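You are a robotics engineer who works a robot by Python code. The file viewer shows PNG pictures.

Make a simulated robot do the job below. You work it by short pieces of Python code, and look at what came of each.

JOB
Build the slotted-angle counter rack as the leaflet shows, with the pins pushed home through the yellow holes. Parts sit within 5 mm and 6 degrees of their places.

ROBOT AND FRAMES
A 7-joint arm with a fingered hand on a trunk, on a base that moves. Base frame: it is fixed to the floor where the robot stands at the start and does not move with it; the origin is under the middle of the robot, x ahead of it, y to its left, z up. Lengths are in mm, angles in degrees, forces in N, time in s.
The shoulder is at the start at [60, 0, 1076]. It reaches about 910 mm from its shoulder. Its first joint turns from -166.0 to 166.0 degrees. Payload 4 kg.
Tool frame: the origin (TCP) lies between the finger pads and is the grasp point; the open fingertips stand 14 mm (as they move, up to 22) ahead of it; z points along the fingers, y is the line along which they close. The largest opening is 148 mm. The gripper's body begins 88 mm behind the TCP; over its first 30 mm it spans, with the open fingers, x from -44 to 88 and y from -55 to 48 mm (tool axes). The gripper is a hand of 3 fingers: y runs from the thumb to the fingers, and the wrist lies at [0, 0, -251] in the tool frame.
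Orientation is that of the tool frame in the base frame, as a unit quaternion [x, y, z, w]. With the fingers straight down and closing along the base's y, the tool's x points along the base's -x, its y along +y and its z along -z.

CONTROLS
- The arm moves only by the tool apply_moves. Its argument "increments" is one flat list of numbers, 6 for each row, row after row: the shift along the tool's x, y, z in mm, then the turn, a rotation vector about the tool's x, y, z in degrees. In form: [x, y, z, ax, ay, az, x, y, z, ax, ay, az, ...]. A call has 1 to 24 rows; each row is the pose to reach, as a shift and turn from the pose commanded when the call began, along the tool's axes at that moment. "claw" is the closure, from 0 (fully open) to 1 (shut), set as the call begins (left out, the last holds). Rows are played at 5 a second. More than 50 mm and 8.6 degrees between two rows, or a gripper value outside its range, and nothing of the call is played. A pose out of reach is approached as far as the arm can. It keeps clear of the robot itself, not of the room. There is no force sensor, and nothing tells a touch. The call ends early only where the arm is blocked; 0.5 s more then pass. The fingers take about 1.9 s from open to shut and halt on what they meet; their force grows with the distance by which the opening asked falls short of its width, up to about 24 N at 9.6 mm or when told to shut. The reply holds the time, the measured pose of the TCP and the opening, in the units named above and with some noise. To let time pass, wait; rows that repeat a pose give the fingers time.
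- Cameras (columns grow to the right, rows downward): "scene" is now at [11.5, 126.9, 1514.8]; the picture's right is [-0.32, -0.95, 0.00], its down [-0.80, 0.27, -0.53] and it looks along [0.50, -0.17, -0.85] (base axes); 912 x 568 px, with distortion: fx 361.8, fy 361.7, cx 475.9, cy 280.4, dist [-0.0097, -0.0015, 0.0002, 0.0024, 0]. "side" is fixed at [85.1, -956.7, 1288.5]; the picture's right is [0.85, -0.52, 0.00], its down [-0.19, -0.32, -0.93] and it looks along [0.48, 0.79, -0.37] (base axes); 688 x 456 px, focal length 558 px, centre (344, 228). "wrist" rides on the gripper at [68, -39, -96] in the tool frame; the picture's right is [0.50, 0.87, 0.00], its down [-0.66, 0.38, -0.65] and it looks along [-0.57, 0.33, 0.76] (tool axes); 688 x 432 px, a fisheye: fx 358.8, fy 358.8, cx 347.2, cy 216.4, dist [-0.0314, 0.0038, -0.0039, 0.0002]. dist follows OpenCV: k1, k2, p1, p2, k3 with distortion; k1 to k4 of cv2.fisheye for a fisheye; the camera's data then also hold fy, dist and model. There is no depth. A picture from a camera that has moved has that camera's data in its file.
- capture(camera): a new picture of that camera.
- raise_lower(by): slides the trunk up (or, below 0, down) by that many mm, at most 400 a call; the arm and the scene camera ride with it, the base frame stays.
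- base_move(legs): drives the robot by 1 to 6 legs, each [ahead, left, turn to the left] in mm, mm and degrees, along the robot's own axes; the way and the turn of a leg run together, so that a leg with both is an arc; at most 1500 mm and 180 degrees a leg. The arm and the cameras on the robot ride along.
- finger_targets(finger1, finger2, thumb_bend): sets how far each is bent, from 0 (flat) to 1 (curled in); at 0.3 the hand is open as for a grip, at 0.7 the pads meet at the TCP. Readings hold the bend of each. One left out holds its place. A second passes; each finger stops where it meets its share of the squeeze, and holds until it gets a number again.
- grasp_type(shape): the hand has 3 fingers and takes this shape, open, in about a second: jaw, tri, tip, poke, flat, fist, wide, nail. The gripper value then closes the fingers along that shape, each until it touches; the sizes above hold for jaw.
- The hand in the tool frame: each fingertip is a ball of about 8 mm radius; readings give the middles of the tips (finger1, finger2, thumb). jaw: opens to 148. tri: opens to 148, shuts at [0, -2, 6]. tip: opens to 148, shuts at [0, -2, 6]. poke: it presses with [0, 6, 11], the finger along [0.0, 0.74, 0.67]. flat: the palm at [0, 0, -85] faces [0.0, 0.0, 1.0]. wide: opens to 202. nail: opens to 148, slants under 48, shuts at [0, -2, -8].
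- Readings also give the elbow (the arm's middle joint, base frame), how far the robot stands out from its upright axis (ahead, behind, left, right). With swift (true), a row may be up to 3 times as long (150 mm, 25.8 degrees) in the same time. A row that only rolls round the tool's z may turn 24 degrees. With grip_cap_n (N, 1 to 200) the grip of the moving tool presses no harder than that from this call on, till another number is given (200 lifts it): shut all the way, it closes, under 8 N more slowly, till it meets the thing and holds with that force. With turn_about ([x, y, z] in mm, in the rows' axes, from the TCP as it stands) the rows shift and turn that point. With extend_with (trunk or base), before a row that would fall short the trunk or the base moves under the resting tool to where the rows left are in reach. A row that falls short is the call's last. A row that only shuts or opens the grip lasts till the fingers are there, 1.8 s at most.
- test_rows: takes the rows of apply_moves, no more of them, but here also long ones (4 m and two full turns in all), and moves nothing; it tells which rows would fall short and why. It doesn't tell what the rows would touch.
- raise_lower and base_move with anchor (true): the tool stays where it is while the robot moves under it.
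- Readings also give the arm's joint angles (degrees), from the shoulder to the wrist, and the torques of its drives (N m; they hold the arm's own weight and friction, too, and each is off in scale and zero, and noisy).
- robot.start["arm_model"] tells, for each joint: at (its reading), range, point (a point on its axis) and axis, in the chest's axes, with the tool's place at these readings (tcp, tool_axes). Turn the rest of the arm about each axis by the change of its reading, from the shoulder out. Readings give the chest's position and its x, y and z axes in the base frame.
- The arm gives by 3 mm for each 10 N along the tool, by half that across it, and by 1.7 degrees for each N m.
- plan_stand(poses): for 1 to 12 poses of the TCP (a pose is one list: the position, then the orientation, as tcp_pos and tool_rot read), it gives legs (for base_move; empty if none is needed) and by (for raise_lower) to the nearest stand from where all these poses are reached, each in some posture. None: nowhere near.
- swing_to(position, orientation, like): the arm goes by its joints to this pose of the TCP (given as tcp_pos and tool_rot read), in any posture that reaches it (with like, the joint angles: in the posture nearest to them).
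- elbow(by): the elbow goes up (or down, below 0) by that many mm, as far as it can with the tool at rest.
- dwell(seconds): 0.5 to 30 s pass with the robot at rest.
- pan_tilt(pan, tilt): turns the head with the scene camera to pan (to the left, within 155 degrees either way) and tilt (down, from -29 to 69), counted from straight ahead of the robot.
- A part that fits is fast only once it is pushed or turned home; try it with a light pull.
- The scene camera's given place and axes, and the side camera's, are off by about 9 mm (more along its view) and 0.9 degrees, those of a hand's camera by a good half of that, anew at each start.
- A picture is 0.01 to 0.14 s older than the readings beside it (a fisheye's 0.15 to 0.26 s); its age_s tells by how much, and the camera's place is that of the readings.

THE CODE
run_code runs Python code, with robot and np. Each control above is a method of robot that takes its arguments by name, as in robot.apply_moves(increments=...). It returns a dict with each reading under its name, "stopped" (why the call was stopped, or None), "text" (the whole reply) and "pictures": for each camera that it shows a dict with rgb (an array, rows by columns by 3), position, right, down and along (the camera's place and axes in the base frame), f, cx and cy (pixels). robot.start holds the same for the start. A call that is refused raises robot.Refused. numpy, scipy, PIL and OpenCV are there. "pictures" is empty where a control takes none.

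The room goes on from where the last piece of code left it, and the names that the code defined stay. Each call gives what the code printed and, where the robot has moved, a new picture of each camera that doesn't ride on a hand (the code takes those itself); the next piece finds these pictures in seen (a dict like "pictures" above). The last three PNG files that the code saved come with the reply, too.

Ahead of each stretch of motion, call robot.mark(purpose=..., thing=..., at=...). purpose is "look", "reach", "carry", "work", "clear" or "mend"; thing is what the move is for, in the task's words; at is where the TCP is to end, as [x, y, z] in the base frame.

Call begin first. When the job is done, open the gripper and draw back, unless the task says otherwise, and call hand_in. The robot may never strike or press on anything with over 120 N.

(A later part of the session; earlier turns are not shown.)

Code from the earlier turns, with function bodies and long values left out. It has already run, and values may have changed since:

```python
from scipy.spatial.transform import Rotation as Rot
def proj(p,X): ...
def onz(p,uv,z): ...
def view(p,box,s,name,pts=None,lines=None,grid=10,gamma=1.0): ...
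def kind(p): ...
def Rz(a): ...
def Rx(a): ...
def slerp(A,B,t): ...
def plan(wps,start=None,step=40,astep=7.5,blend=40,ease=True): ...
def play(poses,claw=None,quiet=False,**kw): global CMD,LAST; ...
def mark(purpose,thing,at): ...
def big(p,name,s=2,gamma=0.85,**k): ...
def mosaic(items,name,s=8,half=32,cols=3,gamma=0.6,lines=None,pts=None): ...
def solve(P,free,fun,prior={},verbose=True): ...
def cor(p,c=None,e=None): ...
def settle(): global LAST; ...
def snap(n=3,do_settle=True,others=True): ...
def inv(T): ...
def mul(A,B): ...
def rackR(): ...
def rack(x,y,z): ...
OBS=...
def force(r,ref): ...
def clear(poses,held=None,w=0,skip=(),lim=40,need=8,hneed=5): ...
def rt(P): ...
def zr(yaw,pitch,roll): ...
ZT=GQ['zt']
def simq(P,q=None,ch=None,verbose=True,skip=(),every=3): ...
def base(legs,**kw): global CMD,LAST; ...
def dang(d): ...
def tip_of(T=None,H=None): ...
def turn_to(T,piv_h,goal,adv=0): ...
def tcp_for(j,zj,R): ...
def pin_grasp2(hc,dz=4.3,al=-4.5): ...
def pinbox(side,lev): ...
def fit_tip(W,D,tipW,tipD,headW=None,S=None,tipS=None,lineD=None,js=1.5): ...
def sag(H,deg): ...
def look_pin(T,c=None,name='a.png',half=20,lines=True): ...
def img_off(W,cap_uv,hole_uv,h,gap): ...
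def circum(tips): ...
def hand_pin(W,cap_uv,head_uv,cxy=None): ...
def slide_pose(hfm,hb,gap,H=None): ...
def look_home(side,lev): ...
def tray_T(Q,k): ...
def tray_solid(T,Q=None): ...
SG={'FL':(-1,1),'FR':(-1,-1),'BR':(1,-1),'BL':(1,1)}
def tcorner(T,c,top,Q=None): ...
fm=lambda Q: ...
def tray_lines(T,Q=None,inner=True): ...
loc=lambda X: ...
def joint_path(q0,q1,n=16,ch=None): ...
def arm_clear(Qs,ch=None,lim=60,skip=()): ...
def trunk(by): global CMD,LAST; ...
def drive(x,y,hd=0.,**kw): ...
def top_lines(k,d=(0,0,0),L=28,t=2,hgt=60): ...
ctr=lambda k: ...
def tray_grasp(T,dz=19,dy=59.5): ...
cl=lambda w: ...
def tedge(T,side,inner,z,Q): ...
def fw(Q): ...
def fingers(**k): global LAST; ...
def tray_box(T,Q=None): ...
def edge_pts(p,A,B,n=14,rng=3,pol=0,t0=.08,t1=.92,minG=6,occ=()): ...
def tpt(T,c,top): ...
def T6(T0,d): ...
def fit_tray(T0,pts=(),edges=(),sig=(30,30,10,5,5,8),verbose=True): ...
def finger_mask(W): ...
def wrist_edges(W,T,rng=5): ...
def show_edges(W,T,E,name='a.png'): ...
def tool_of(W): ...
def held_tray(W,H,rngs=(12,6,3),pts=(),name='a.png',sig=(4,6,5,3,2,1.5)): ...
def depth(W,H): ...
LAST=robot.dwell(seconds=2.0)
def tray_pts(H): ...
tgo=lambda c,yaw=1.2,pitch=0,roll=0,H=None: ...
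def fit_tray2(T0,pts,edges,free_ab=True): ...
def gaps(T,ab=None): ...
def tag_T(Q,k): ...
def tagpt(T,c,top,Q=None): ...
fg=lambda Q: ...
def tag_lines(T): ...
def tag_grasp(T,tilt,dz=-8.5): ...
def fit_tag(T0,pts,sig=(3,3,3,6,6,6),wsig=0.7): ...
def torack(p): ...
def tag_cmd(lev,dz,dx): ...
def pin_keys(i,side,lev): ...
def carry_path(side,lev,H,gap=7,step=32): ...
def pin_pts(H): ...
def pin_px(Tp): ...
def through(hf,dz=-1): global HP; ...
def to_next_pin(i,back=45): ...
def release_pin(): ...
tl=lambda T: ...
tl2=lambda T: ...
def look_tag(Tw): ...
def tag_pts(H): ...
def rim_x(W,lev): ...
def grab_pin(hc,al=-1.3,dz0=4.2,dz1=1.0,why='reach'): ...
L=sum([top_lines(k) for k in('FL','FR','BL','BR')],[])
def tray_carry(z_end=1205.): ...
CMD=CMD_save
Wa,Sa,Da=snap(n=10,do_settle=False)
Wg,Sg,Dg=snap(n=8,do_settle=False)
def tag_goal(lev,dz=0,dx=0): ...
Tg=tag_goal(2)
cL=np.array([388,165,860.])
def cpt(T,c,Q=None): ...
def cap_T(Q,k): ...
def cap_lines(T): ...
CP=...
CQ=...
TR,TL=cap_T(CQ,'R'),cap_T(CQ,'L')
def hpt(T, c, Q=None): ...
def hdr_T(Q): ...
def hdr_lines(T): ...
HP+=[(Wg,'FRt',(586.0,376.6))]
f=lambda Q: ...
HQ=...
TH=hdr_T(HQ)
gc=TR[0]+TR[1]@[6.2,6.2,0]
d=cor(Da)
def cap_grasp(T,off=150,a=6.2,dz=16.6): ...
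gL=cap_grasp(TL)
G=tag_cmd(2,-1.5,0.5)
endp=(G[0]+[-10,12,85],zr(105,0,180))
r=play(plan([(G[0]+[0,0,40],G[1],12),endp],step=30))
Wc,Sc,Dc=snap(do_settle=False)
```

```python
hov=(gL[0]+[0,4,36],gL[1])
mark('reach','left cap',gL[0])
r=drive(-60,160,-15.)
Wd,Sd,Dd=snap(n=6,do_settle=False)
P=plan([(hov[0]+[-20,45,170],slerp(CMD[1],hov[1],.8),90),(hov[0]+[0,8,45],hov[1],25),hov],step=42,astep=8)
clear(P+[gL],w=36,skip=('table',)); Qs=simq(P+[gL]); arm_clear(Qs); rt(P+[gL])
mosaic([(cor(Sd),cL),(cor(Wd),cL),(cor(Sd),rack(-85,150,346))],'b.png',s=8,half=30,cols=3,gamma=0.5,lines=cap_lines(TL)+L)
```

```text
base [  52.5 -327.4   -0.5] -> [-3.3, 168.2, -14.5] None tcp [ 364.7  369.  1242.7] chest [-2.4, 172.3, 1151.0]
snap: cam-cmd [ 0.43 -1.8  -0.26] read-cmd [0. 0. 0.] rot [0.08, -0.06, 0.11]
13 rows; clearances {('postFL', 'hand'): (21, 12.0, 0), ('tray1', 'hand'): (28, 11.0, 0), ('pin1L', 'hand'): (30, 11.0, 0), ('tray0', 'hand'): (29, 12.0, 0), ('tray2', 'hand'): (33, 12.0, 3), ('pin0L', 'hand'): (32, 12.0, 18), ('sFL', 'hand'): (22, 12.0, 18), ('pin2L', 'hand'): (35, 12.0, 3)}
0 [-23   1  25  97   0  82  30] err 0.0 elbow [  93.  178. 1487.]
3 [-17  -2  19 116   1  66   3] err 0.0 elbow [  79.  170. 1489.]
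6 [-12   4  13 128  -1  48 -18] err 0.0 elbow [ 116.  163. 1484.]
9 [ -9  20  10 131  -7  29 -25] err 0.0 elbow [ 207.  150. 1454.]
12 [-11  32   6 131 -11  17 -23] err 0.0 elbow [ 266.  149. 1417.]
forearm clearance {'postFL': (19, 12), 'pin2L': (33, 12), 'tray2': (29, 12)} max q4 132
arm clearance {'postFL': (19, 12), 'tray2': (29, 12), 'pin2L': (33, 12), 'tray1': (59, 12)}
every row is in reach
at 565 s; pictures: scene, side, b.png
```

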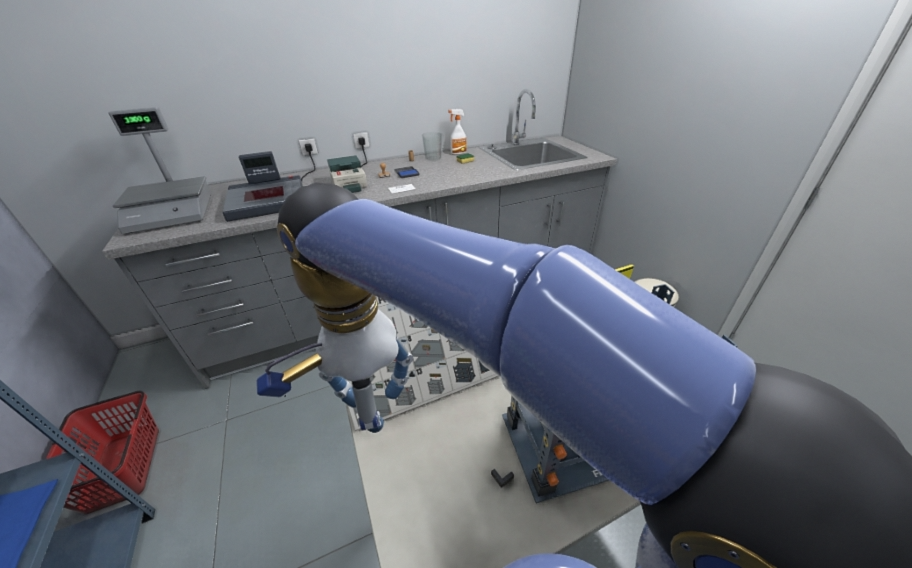

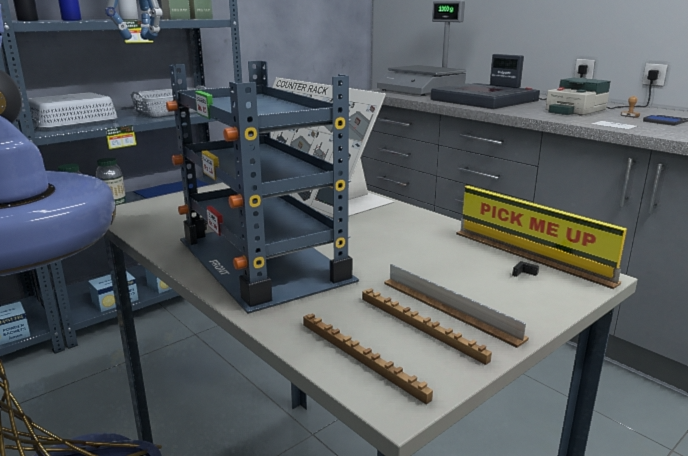

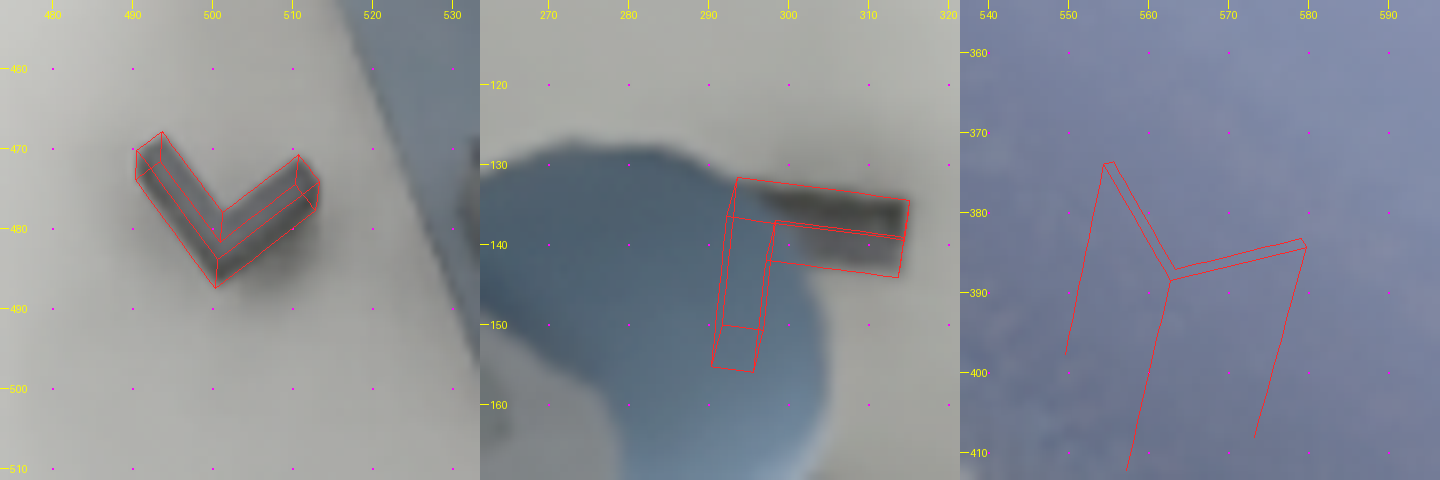

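```python
def leg_to(b,x,y,hd):
    th=hd-b[2]; d=Rz(-b[2]-th/2)[:2,:2]@(np.array([x,y])-b[:2])/np.sinc(np.radians(th)/2/np.pi); return [float(d[0]),float(d[1]),float(th)]
def drive(x,y,hd=0.,**kw): return base([leg_to(np.array(LAST['robot x, y, heading']),x,y,hd)],**kw)
print('check of arc model',leg_to(np.array([52.5,-327.4,-0.5]),-3.3,168.2,-14.5),'asked',Rz(0.5)[:2,:2]@np.array([-112.5,487.4]))
gL=cap_grasp(TL); gL=(gL[0],Rx(-2)@gL[1]); print('wrist',gL[0]+gL[1]@[0,0,-251])
hov=(gL[0]+[0,3,30],gL[1])
P=plan([(hov[0]+[-20,45,170],slerp(CMD[1],hov[1],.8),90),(hov[0]+[0,10,45],hov[1],25),hov],step=40,astep=8)
clear(P+[gL],w=36,skip=('table',)); Qs=simq(P+[gL],verbose=False)
r=play(P); REF=settle()
Qs=simq([CMD,gL])
Wn,Sn,Dn=snap(n=5,do_settle=False)
big(cor(Wn),'a.png',s=2,lines=cap_lines(TL))
mosaic([(cor(Wn),cpt(TL,'TTH'))],'b.png',s=8,half=65,cols=1,gamma=0.5)
```

```text
check of arc model [-120.31047828980455, 485.2830540967741, -14.0] asked [-116.75  486.4 ]
wrist [ 392.09  178.9  1117.59]
13 rows; clearances {('postFL', 'hand'): (24, 12.0, 0), ('tray1', 'hand'): (32, 11.0, 0), ('pin1L', 'hand'): (34, 11.0, 0), ('tray0', 'hand'): (32, 11.5, 18), ('pin0L', 'hand'): (33, 12.0, 18), ('sFL', 'hand'): (24, 12.0, 18)}
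forearm clearance {'postFL': (28, 12), 'tray2': (37, 12), 'pin2L': (42, 12)} max q4 132
t 569.0 stopped None tcp [392.9 173.3 895.1] err [ 0.81  0.16 -1.65] rot err [ 0.31  0.21 -0.27] w 36.8 
  q [-11.4, 27.7, 7.8, 131.0, -14.1, 22.3, -18.6] tq [-0.06, -11.73, 0.23, -3.46, 0.03, 0.11, -0.07] 
  tips [[22.3, 13.2, 5.1], [-22.3, 12.6, 6.8], [-0.4, -26.0, 5.9]] elbow [246.8, 149.7, 1432.8] chest [-2.2, 172.6, 1151.4]
0 [-12  27   8 132 -15  22 -18] err 0.0 elbow [ 242.  154. 1435.]
1 [-13  32   5 131 -16  17 -17] err 0.0 elbow [ 267.  157. 1417.]
forearm clearance {'postFL': (28, 1), 'pin2L': (42, 1), 'tray2': (37, 1)} max q4 132
snap: cam-cmd [ 1.99 -0.39 -0.62] read-cmd [ 2.31  0.36 -0.85] rot [0.25, 0.08, -0.26]
at 569 s; pictures: scene, side, a.png, b.png
```

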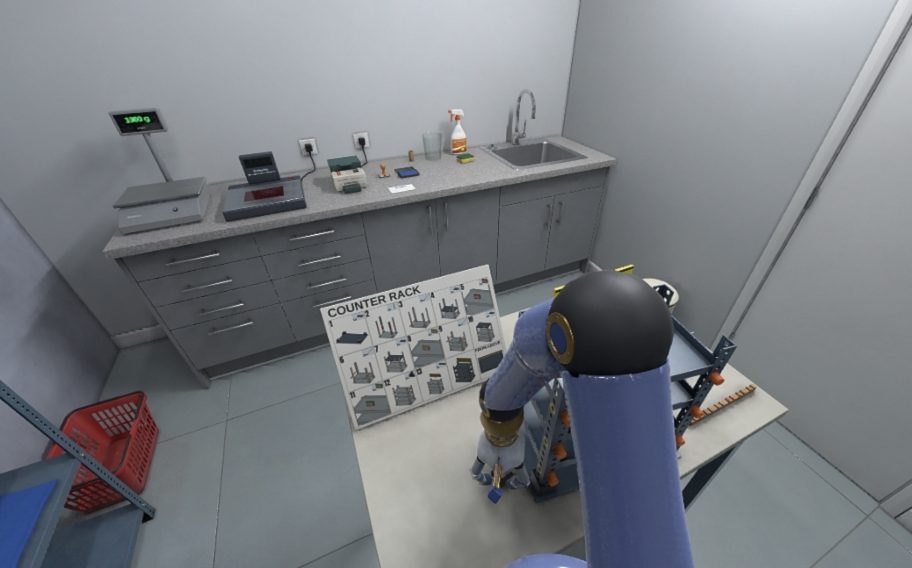

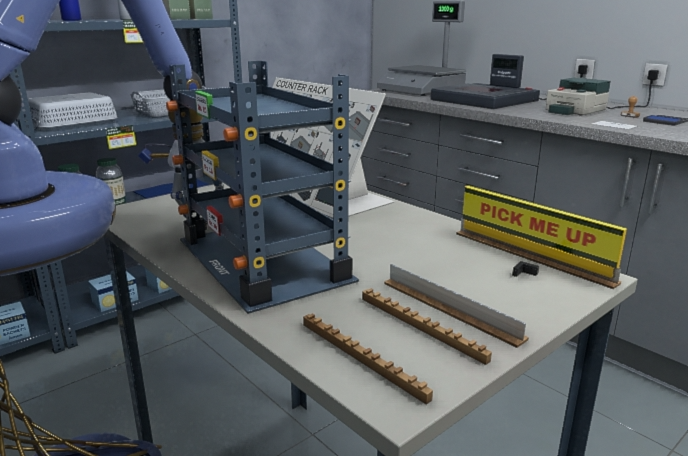

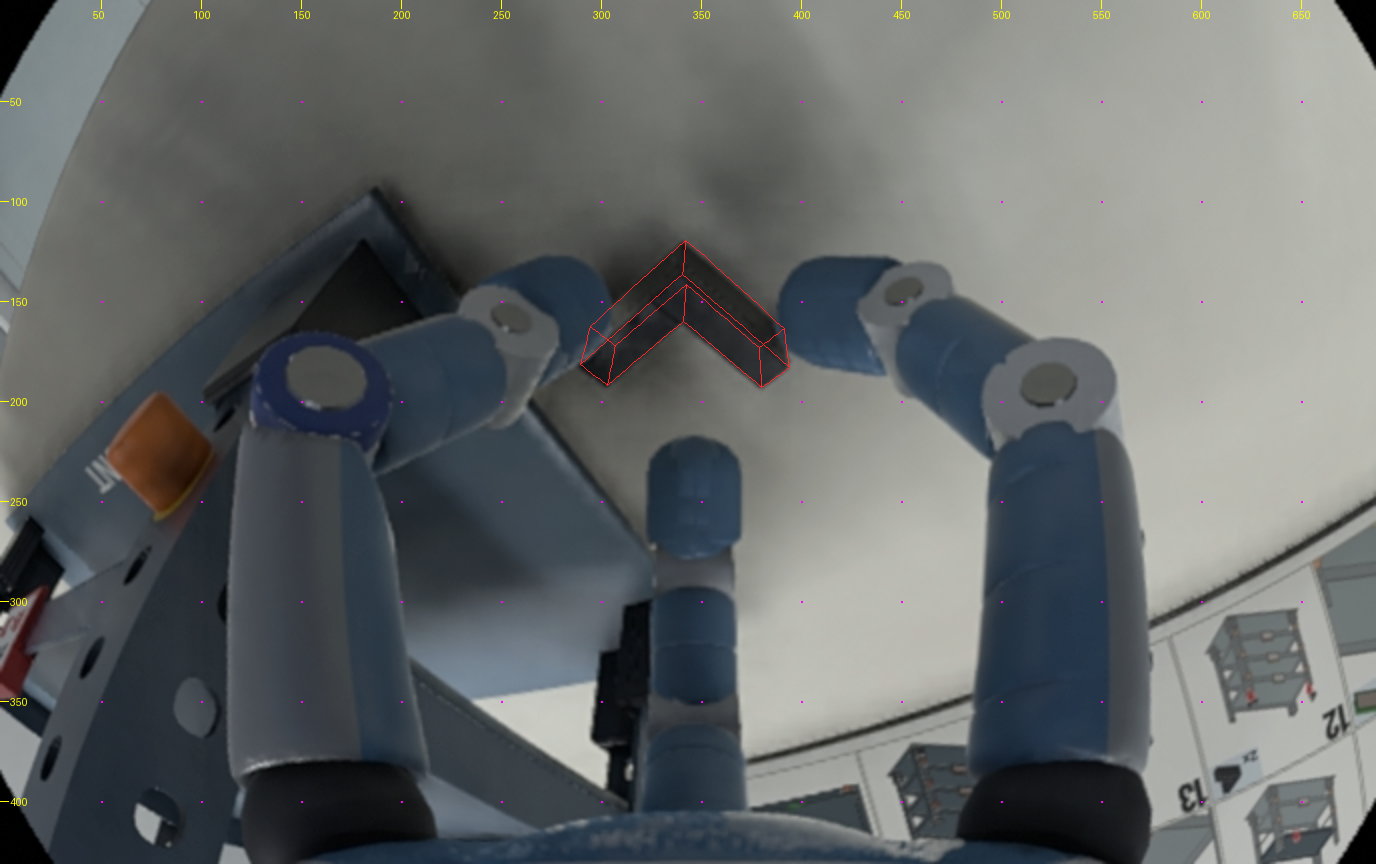

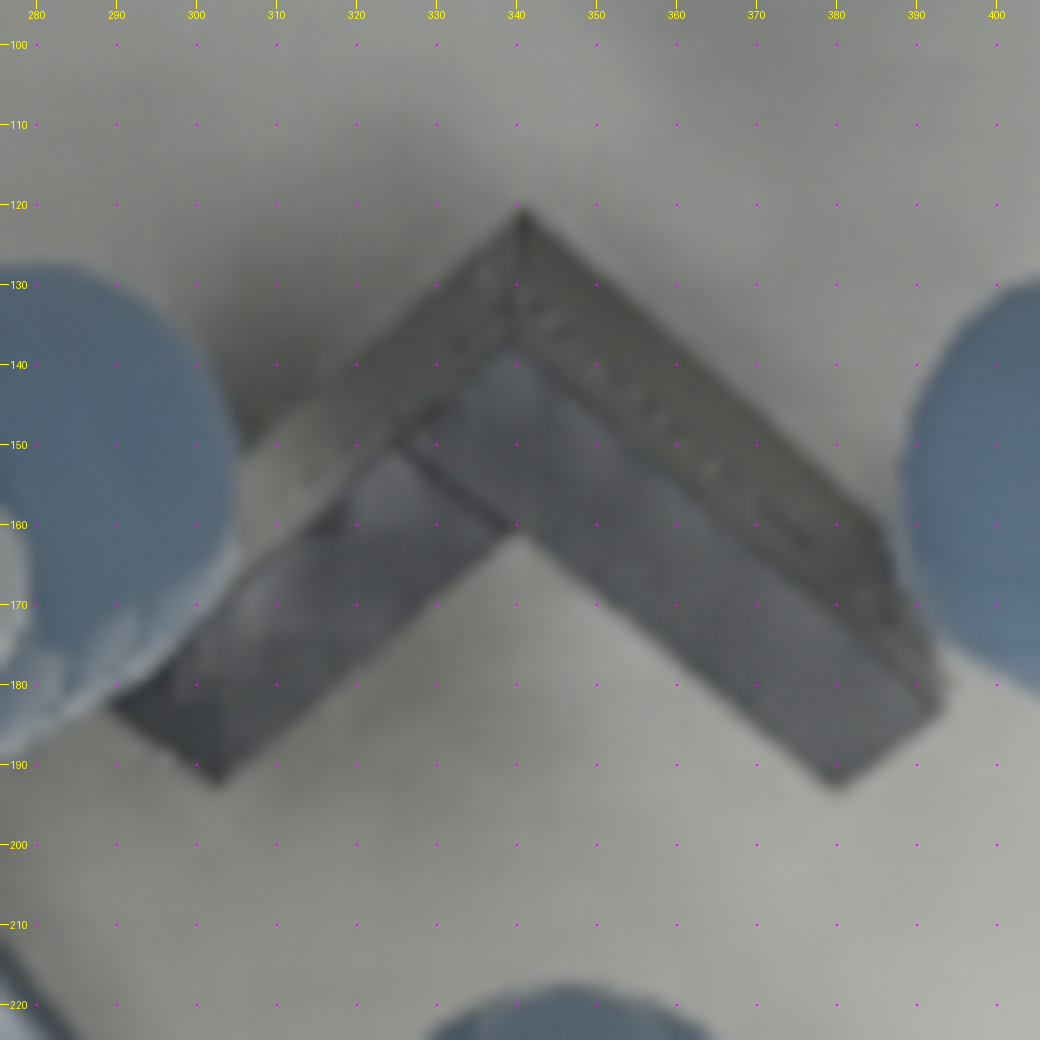

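```python
Wh=Wn
CP+=[(Wh,'L',c,uv) for c,uv in {'000':(340.75,120.2),'00H':(340.0,136.6),'TTH':(340.0,160.9),'LTH':(302.6,193.4),'L0H':(288.5,182.9),'TLH':(380.1,194.0),'0LH':(393.9,183.1)}.items()]
CQ['w2']=np.zeros(3)
f=lambda Q:np.concatenate([(proj(cor(p),cpt(cap_T(Q,k),c,Q)+(Q['w2'] if p is Wh else Q['w'] if kind(p)=='wrist' else 0))[0]-uv)/0.45 for p,k,c,uv in CP])
CQ=solve(CQ,['dim','R','L','w','w2'],f,prior={'w':(0,1.5),'w2':(0,1.)})
TR,TL=cap_T(CQ,'R'),cap_T(CQ,'L')
gL=cap_grasp(TL); gL=(gL[0]+CQ['w2']*[.6,.6,0]+[-0.7,0,0],Rx(-2)@gL[1]); print(gL[0])
r=play(plan([gL],step=14)); F=force(r,REF); print(F); assert F[2]<6
err=np.array(r['tcp_pos'])-gL[0]; assert np.linalg.norm(err[:2])<2.6
r=play([gL],claw=1,grip_cap_n=14); print(force(r,REF))
Wn=snap(others=False)
mosaic([(cor(Wn),cpt(TL,'TTH'))],'b.png',s=6,half=85,cols=1,gamma=0.5,lines=cap_lines(TL))
print(LAST['fingertips'],LAST['gripper_width'])
```

```text
n 66 rms 0.83
   dim [34.37, 8.62, 16.02] +- [0.21, 0.14, 0.28]
   R [833.07, -334.89, 200.48] +- [0.72, 0.62, 0.44]
   L [383.84, 173.6, -68.47] +- [0.34, 0.34, 0.25]
   w [-1.2, 0.39, -1.95] +- [1.07, 0.59, 0.86]
   w2 [-0.08, -0.41, 0.5] +- [0.49, 0.4, 0.7]
[391.14 169.87 866.75]
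t 570.7 stopped None tcp [393.  169.9 865.8] err [ 1.86  0.03 -0.95] rot err [0.26 0.37 0.07] w 36.8 
  q [-12.6, 32.7, 5.8, 130.9, -16.2, 17.5, -18.0] tq [-0.52, -11.86, -0.08, -3.0, -0.04, 0.07, -0.02] 
  tips [[22.3, 13.2, 5.1], [-22.3, 12.6, 6.8], [-0.4, -26.0, 5.9]] elbow [268.3, 156.6, 1416.2] chest [-2.3, 172.6, 1151.4]
[ 0.3  -0.   -1.92]
t 572.5 stopped None tcp [393.1 169.9 865.7] err [ 1.96  0.03 -1.05] rot err [0.26 0.37 0.07] w 11.1 
  q [-12.7, 32.7, 5.8, 130.9, -16.1, 17.4, -18.0] tq [-0.45, -11.83, -0.16, -3.1, -0.05, 0.07, 0.0] 
  tips [[10.3, 5.5, 5.5], [-10.6, 6.5, 5.6], [0.4, -13.9, 5.5]] elbow [268.3, 156.6, 1416.2] chest [-2.2, 172.6, 1151.4]
[ 0.21  0.19 -1.83]
snap: cam-cmd [ 1.11 -0.28 -0.39] read-cmd [ 1.96  0.03 -0.95] rot [0.28, 0.1, -0.01]
[[10.3, 5.5, 5.5], [-10.6, 6.5, 5.6], [0.4, -13.9, 5.5]] 11.1
at 573 s; pictures: scene, side, b.png
```

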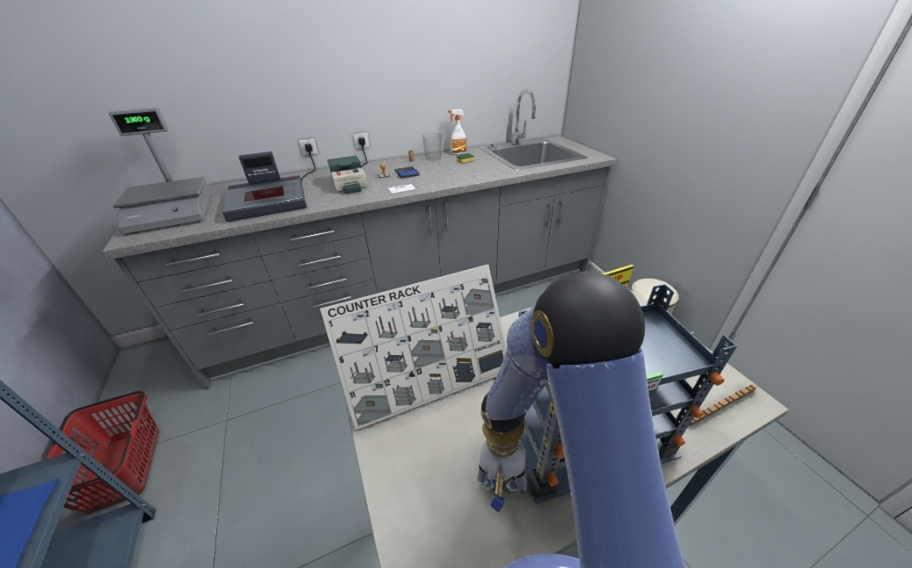

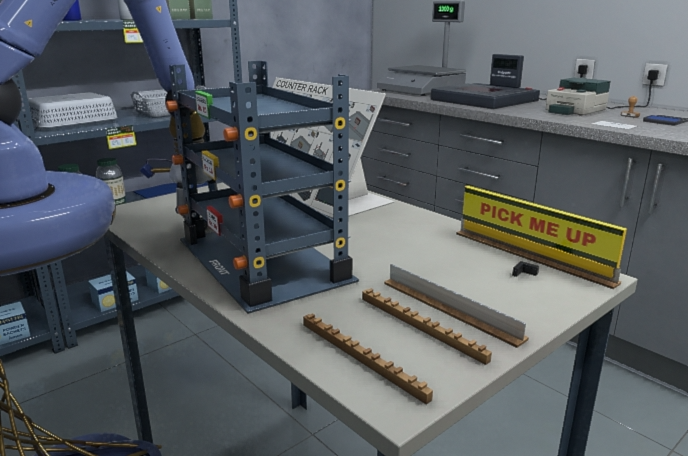

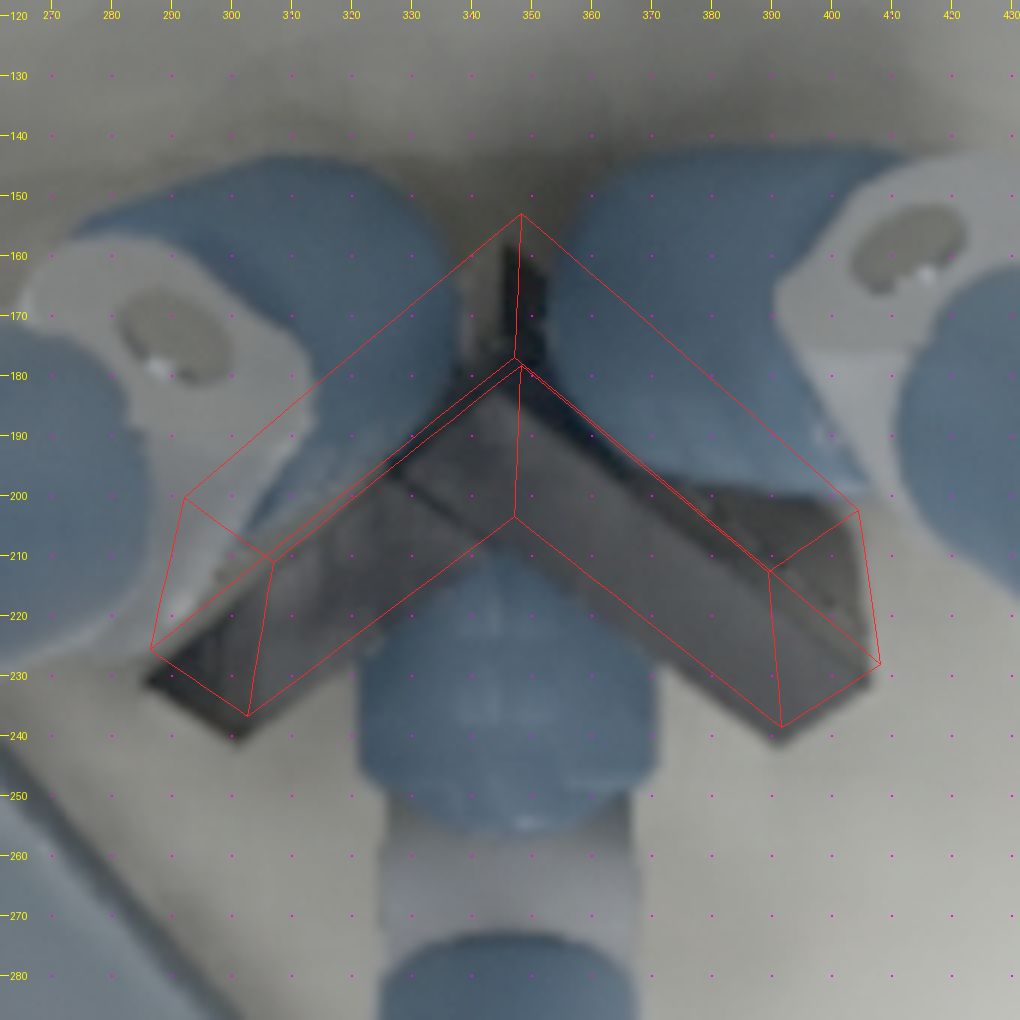

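```python
def fit_cap(T0,pts,sig=(3,3,3,5,5,5),wsig=0.7):
    Q={'d':np.zeros(6),'_w':np.zeros(3)}
    def f(Q):
        T=T6(T0,Q['d']); return np.concatenate([(proj(cor(p),cpt(T,c)+(Q['_w'] if kind(p)=='wrist' else 0))[0]-uv)/(0.6 if kind(p)=='wrist' else 0.45) for p,c,uv in pts])
    Q=solve(Q,['d','_w'],f,prior={'d':(0,np.array(sig,float)),'_w':(0,wsig)}); T=T6(T0,Q['d']); print('  res',np.round(f(Q),1).tolist(),'wrist shift',Q['_w'])
    print('  corner',T[0],'yaw,pitch,roll',np.round(Rot.from_matrix(T[1]).as_euler('ZYX',degrees=True),2).tolist()); return T,(T[0]+Q['_w'],T[1])
pts=[(Wn,c,uv) for c,uv in {'000':(345.5,157.8),'00H':(344.7,181.5),'L0H':(284.3,231.0),'LTH':(301.0,242.0),'TLH':(391.2,242.3),'0LH':(407.3,231.8)}.items()]
Tf,Tfw=fit_cap(TL,pts,sig=(3,3,0.6,1.5,1.5,5),wsig=0.01); HC=mul(inv(tool_of(Wn)),Tfw); print(HC[0])
OFF=(CQ['dim'][1]-3)/2
def cap_goal(k,dz=0,d=(0,0),dyaw=0):
    sx,sy=SG[k]; return rack(sx*(90+OFF)+d[0],sy*(160+OFF)+d[1],346+dz),Rz({'FL':-90,'FR':0}[k]+dyaw)@rackR()
cap_cmd=lambda *a,**k:mul(cap_goal(*a,**k),inv(HC))
cap_pts=lambda H:np.array([cpt(H,c+z) for c in('00','L0','LT','TT','TL','0L') for z in'0H'])
end=cap_cmd('FL',5.5,(0.5,0)); print(end[0])
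P=plan([(gL[0]+[0,6,50],gL[1],25),(np.array([380,200,1080.]),gL[1],80),(np.array([368,178,1240.]),end[1],35),(end[0]+[0,0,24],end[1],12),end],step=40,astep=7)
clear(P[:-3],held=cap_pts(HC),w=12,skip=('table',)); clear(P[-4:],held=cap_pts(HC),w=12,hneed=3,need=2); Qs=simq(P); arm_clear(Qs); rt(P)
```

```text
n 21 rms 0.58
   d [1.9, 0.4, 0.73, 0.28, -1.0, 0.75] +- [0.31, 0.3, 0.47, 0.63, 0.61, 0.44]
  res [0.3, -0.5, -0.1, -0.3, 1.3, 0.2, 0.8, 0.1, -1.2, 0.4, -1.0, -0.2] wrist shift [ 0. -0.  0.]
  corner [384.9  171.98 850.88] yaw,pitch,roll [-67.72, -1.0, 0.28]
[ 6.3  -4.02 15.47]
[ 356.37   99.88 1217.07]
11 rows; clearances {('sFL', 'hand'): (38, 0.0, 18), ('sFL', 'held'): (35, 0.0), ('postFL', 'hand'): (26, 0.0, 0), ('pin0L', 'hand'): (39, 0.0, 18), ('tray0', 'hand'): (35, 0.0, 18), ('pin1L', 'hand'): (34, 0.0, 0), ('tray1', 'hand'): (32, 0.5, 0), ('postFL', 'held'): (34, 10.0)}
4 rows; clearances {('postFL', 'held'): (6, 3.0), ('postFL', 'hand'): (5, 3.0, 10)}
0 [-12  29   7 132 -15  20 -18] err 0.0 elbow [ 251.  155. 1428.]
3 [ -8  11  14 130  -7  40 -23] err 0.0 elbow [ 157.  156. 1475.]
6 [ -7  -2  15 122  -1  60 -24] err 0.0 elbow [  83.  164. 1489.]
9 [ -5  -7  13 107   1  81 -15] err 0.0 elbow [  49.  167. 1490.]
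12 [  1  -9   5 107   0  83 -26] err 0.0 elbow [  41.  165. 1490.]
13 [  1  -9   5 109   0  81 -26] err 0.0 elbow [  42.  165. 1490.]
forearm clearance {'postFL': (32, 0), 'pin2L': (46, 0), 'tray2': (41, 0)} max q4 132
arm clearance {'postFL': (32, 0), 'pin2L': (46, 0), 'tray2': (41, 0)}
every row is in reach
at 573 s; pictures: scene, side
```

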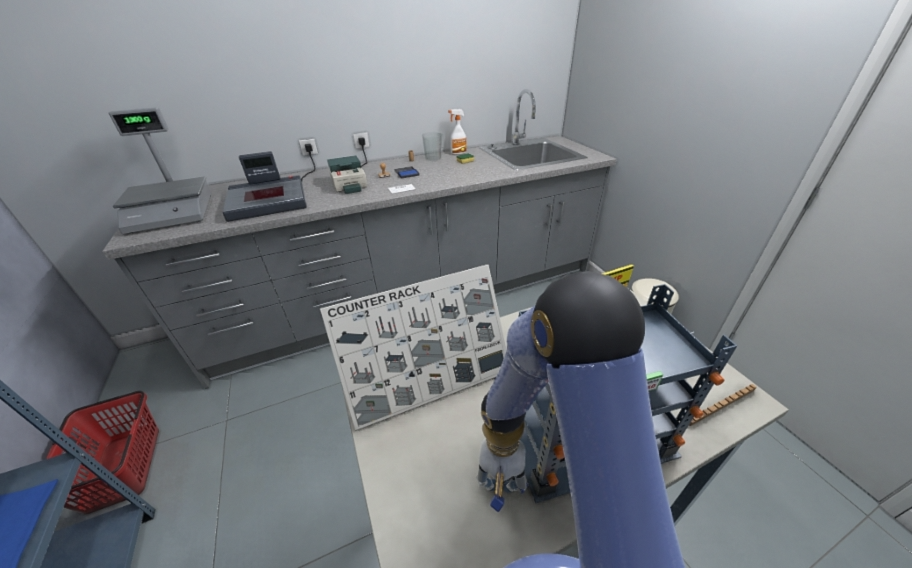

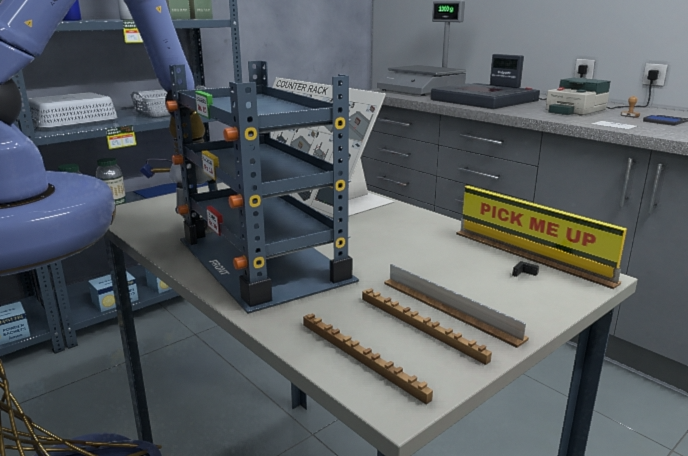

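```python
end=cap_cmd('FL',24,(0.5,0))
P=plan([(gL[0]+[0,6,50],gL[1],25),(np.array([380,200,1080.]),gL[1],80),(np.array([368,178,1248.]),end[1],35),(end[0]+[0,10,8],end[1],8),end],step=40,astep=7)
clear(P,held=cap_pts(HC),w=12,skip=('table',),need=15,hneed=15)
mark('carry','left cap',cap_cmd('FL',-13)[0])
r=play(P); REF=settle()
Wn,Sn,Dn=snap(n=6,do_settle=False)
Tw=mul(tool_of(Wn),HC)
view(cor(Wn),(260,70,440,260),6,'a.png',gamma=0.6)
view(cor(Wn),(260,70,440,260),6,'b.png',gamma=0.6,lines=cap_lines(Tw)+L)
mosaic([(cor(Dn),cpt(Tw,'TT0')),(cor(Sn),cpt(Tw,'TT0'))],'c.png',s=11,half=30,cols=2,gamma=0.6,lines=cap_lines(Tw)+L)
```

```text
13 rows; clearances {('sFL', 'hand'): (39, 0.0, 17), ('sFL', 'held'): (36, 0.0), ('postFL', 'hand'): (24, 12.0, 10), ('pin0L', 'hand'): (39, 0.0, 18), ('tray0', 'hand'): (36, 0.0, 18), ('pin1L', 'hand'): (34, 0.0, 0), ('tray1', 'hand'): (32, 0.5, 0), ('postFL', 'held'): (24, 12.0)}
t 576.0 stopped None tcp [ 357.3   99.1 1233.7] err [ 0.93 -0.78 -1.87] rot err [0.19 0.07 0.23] w 11.4 
  q [0.6, -8.6, 4.1, 106.0, 0.0, 83.5, -26.5] tq [-0.07, -4.35, -0.79, -6.63, -0.11, 0.0, -0.07] 
  tips [[9.7, 4.5, 4.8], [-10.5, 6.0, 5.0], [-0.4, -11.8, 5.5]] elbow [43.7, 161.9, 1490.4] chest [-2.3, 172.6, 1151.4]
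snap: cam-cmd [-0.03 -0.17 -0.86] read-cmd [ 1.13 -0.78 -1.87] rot [0.11, 0.06, 0.12]
at 577 s; pictures: scene, side, a.png, b.png, c.png
```

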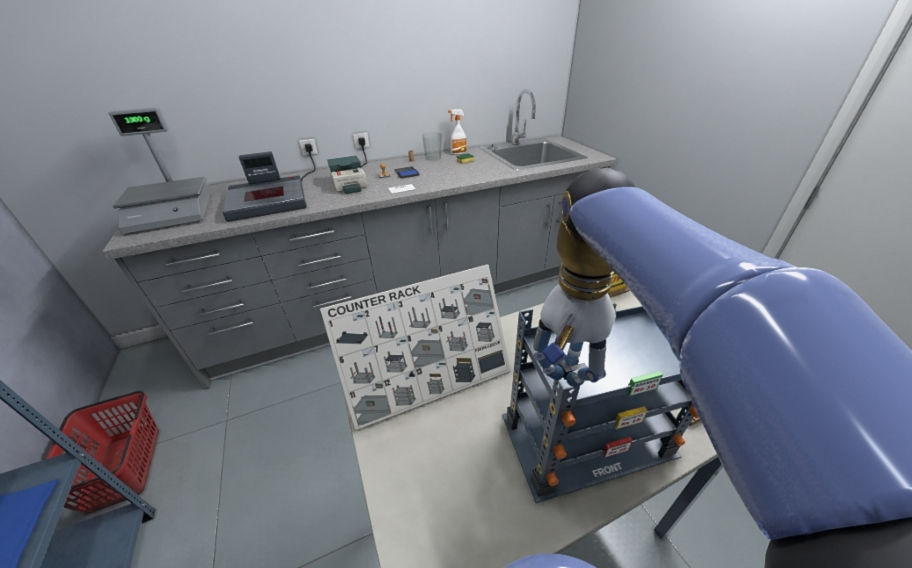

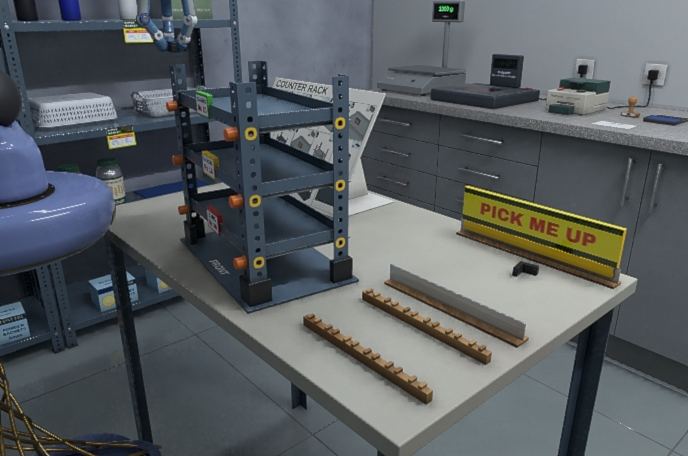

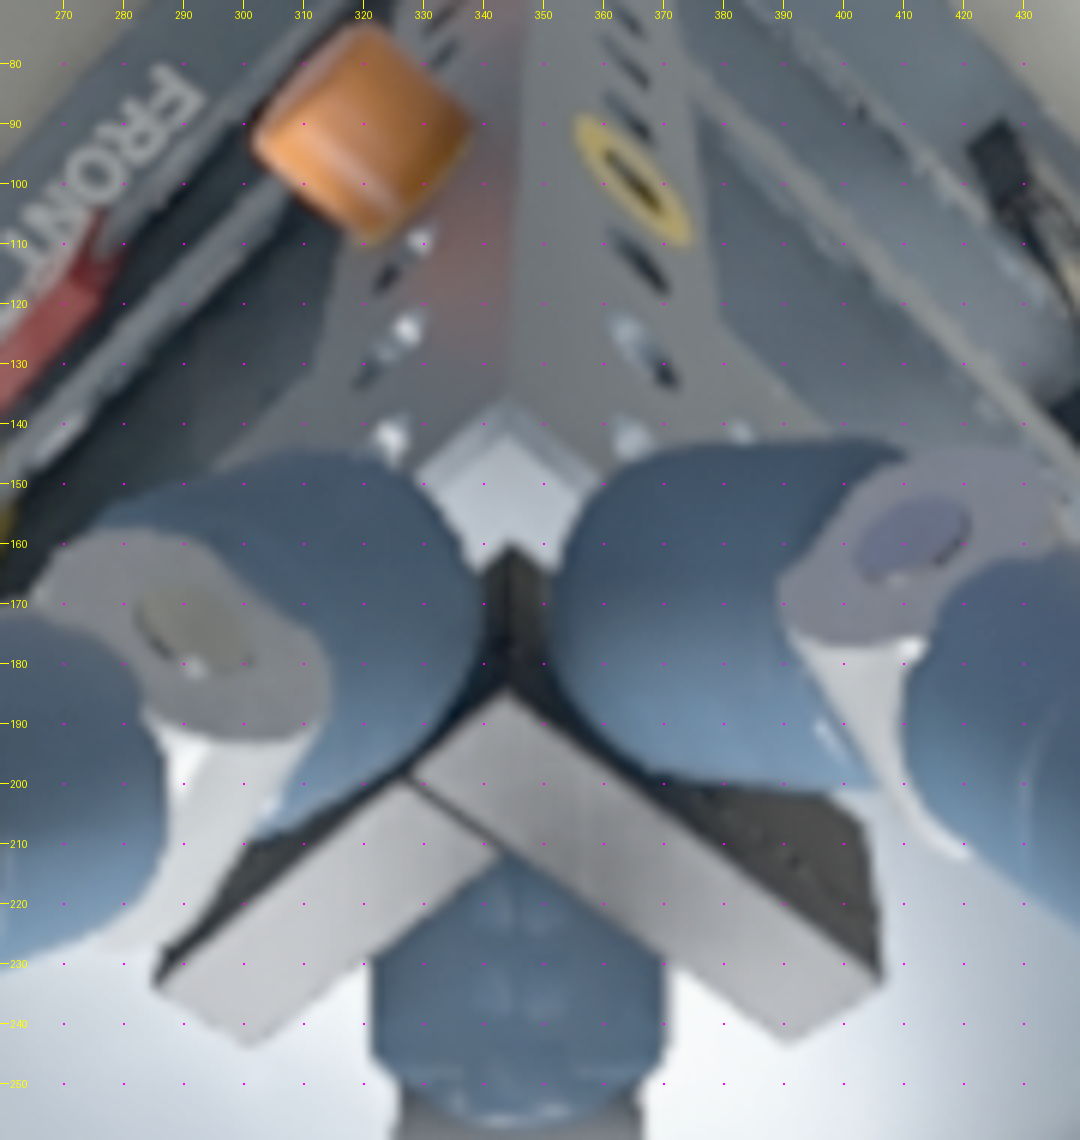

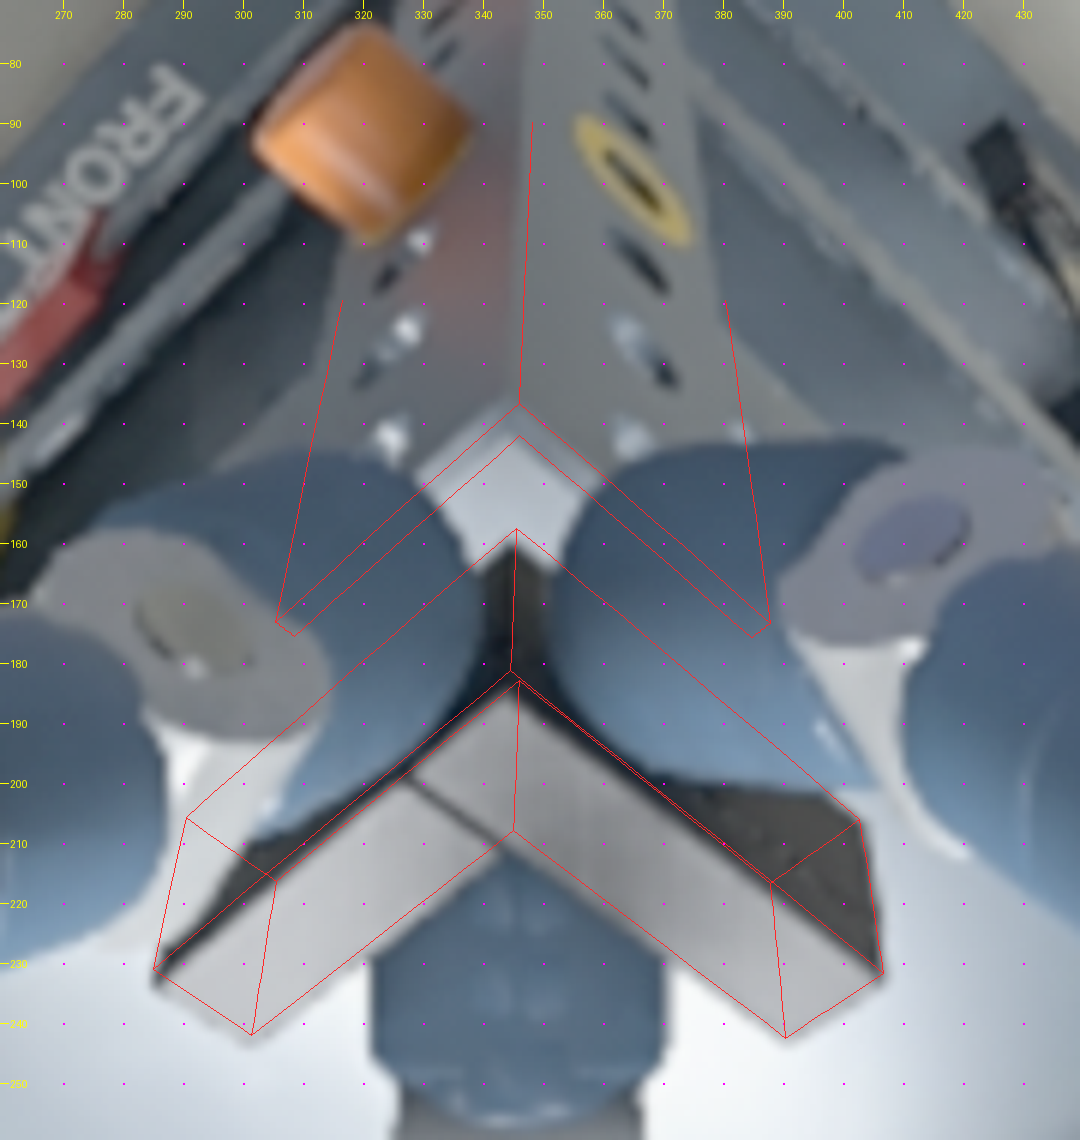

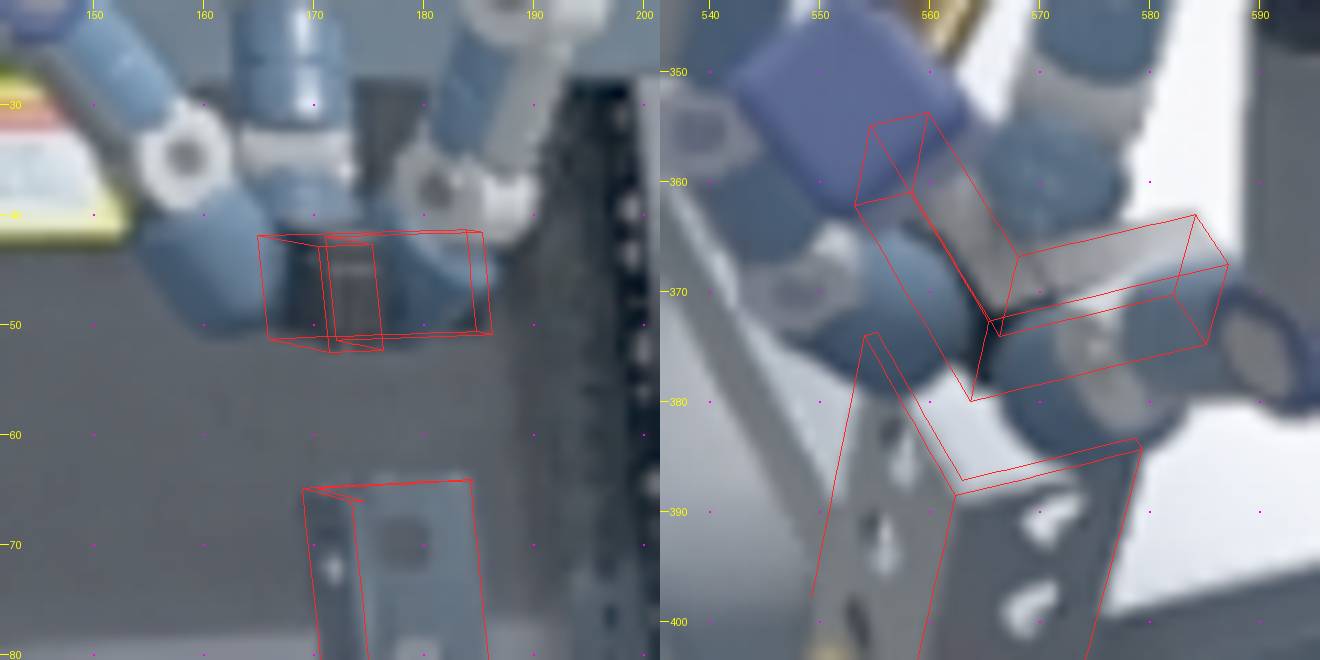

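```python
pts=[(Wn,c,uv) for c,uv in {'000':(344.5,159.3),'00H':(343.8,184.0),'TTH':(343.8,211.3),'L0H':(284.3,233.8),'LTH':(300.5,244.2),'TLH':(390.8,243.8),'0LH':(407.3,233.5),'0L0':(403.0,205.7)}.items()]
Tf,Tfw=fit_cap(Tw,pts,sig=(2,2,0.8,2,2,3),wsig=0.01)
print('cap corner in rack',torack(Tfw[0]), 'rel. yaw',np.round(Rot.from_matrix(cap_goal('FL')[1].T@Tfw[1]).as_euler('ZYX',degrees=True),2))
for z in (345,346,347):
    print(z,'post outer',torack(onz(cor(Wn),(343.7,135.3),ZT+z)[0]),'inner',torack(onz(cor(Wn),(343.7,142.0),ZT+z)[0]),'scene',torack(onz(cor(Sn),(562.1,389.1),ZT+z)[0]))
print(proj(cor(Dn),[cpt(Tfw,c) for c in('L0H','LTH','L00','LT0')]))
mosaic([(cor(Dn),cpt(Tw,'TT0')-[0,0,10])],'c.png',s=22,half=22,cols=1,gamma=0.5)
```

```text
n 25 rms 0.70
   d [0.2, -0.39, 1.46, -0.86, 0.64, 0.65] +- [0.32, 0.3, 0.5, 0.56, 0.55, 0.37]
  res [-0.0, -0.2, -0.6, 0.2, 1.1, -1.5, 0.5, -0.1, 1.3, 0.2, -0.5, 0.2, -0.9, -0.6, -0.4, 1.8] wrist shift [-0. -0.  0.]
  corner [ 350.41  104.27 1220.94] yaw,pitch,roll [-88.07, 0.72, -0.9]
cap corner in rack [-92.45 162.37 370.79] rel. yaw [ 0.73  0.72 -0.9 ]
345 post outer [-90.9  159.36 345.  ] inner [-88.47 156.86 345.  ] scene [-90.08 160.31 345.  ]
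346 post outer [-91.25 159.76 346.  ] inner [-88.84 157.27 346.  ] scene [-90.72 160.79 346.  ]
347 post outer [-91.6  160.16 347.  ] inner [-89.2  157.69 347.  ] scene [-91.37 161.27 347.  ]
[[170.57  42.26]
 [175.51  42.19]
 [171.44  51.91]
 [176.34  51.8 ]]
at 577 s; pictures: c.png
```

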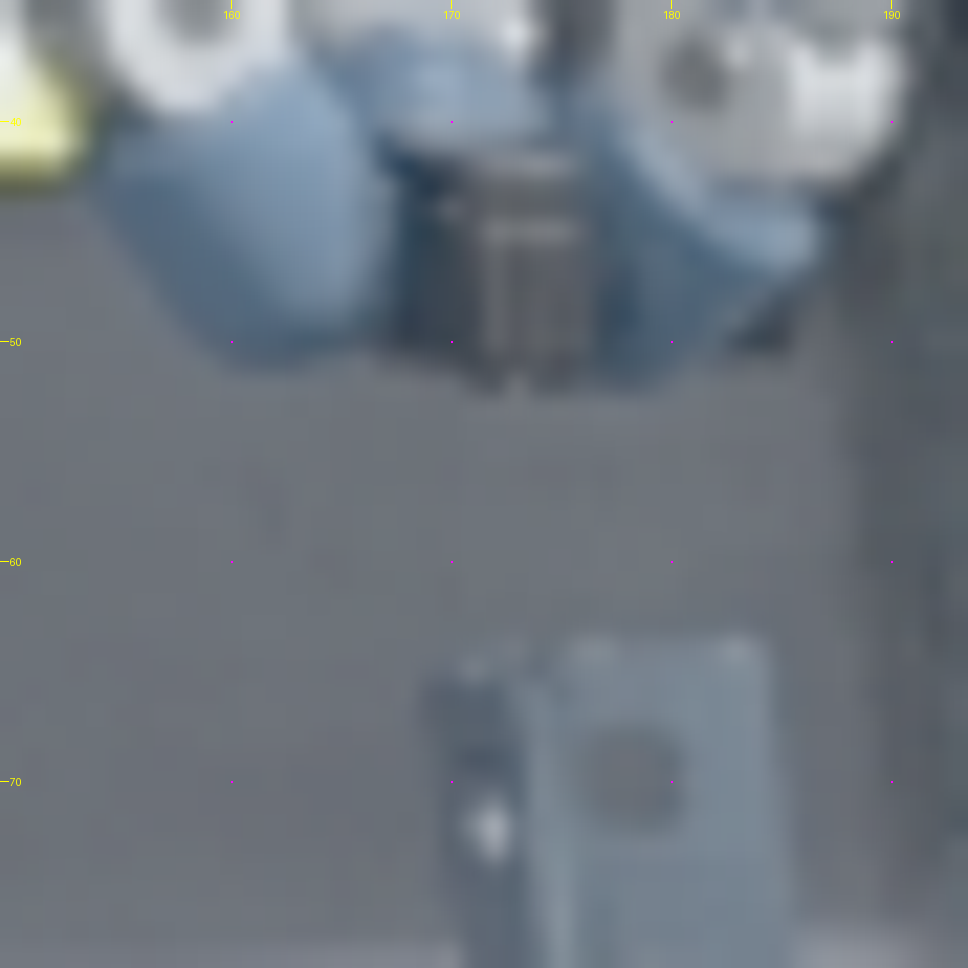

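```python
HC=mul(inv(CMD),Tfw); dL=(-1.15,-0.3)
G=cap_cmd('FL',3.5,dL); rd0=np.array(LAST['tcp_pos'])-CMD[0]; print(G[0]-CMD[0])
r=play(plan([G],step=12)); print(force(r,REF),'read change',np.array(r['tcp_pos'])-G[0]-rd0)
Wn,Sn,Dn=snap(n=6)
Tw=mul(tool_of(Wn),mul(inv(tool_of(pts[0][0])),Tfw)); print(torack(Tw[0]))
view(cor(Wn),(280,70,420,200),8,'a.png',gamma=0.6)
view(cor(Wn),(280,70,420,200),8,'b.png',gamma=0.6,lines=cap_lines(Tw)+L)
mosaic([(cor(Dn),cpt(Tw,'TT0')),(cor(Sn),cpt(Tw,'TT0'))],'c.png',s=16,half=21,cols=2,gamma=0.55)
```

```text
[ -1.8    0.21 -21.15]
t 577.6 stopped None tcp [ 356.2   99.1 1213.3] err [ 1.63 -0.99 -1.12] rot err [ 0.13 -0.19 -0.07] w 11.4 
  q [0.6, -9.4, 4.4, 110.4, -0.4, 78.8, -25.1] tq [-0.22, -4.7, -0.79, -6.62, -0.03, 0.05, -0.06] 
  tips [[9.7, 4.5, 4.8], [-10.3, 4.6, 4.4], [-0.4, -11.8, 5.5]] elbow [35.6, 165.1, 1491.3] chest [-2.3, 172.5, 1151.4]
[-0.04  0.09  0.64] read change [ 0.5  -0.21  0.75]
snap: cam-cmd [ 0.9  -2.44 -0.56] read-cmd [ 1.53 -0.89 -1.02] rot [0.12, -0.15, -0.1]
[-93.6  161.94 349.77]
at 578 s; pictures: scene, side, a.png, b.png, c.png
```

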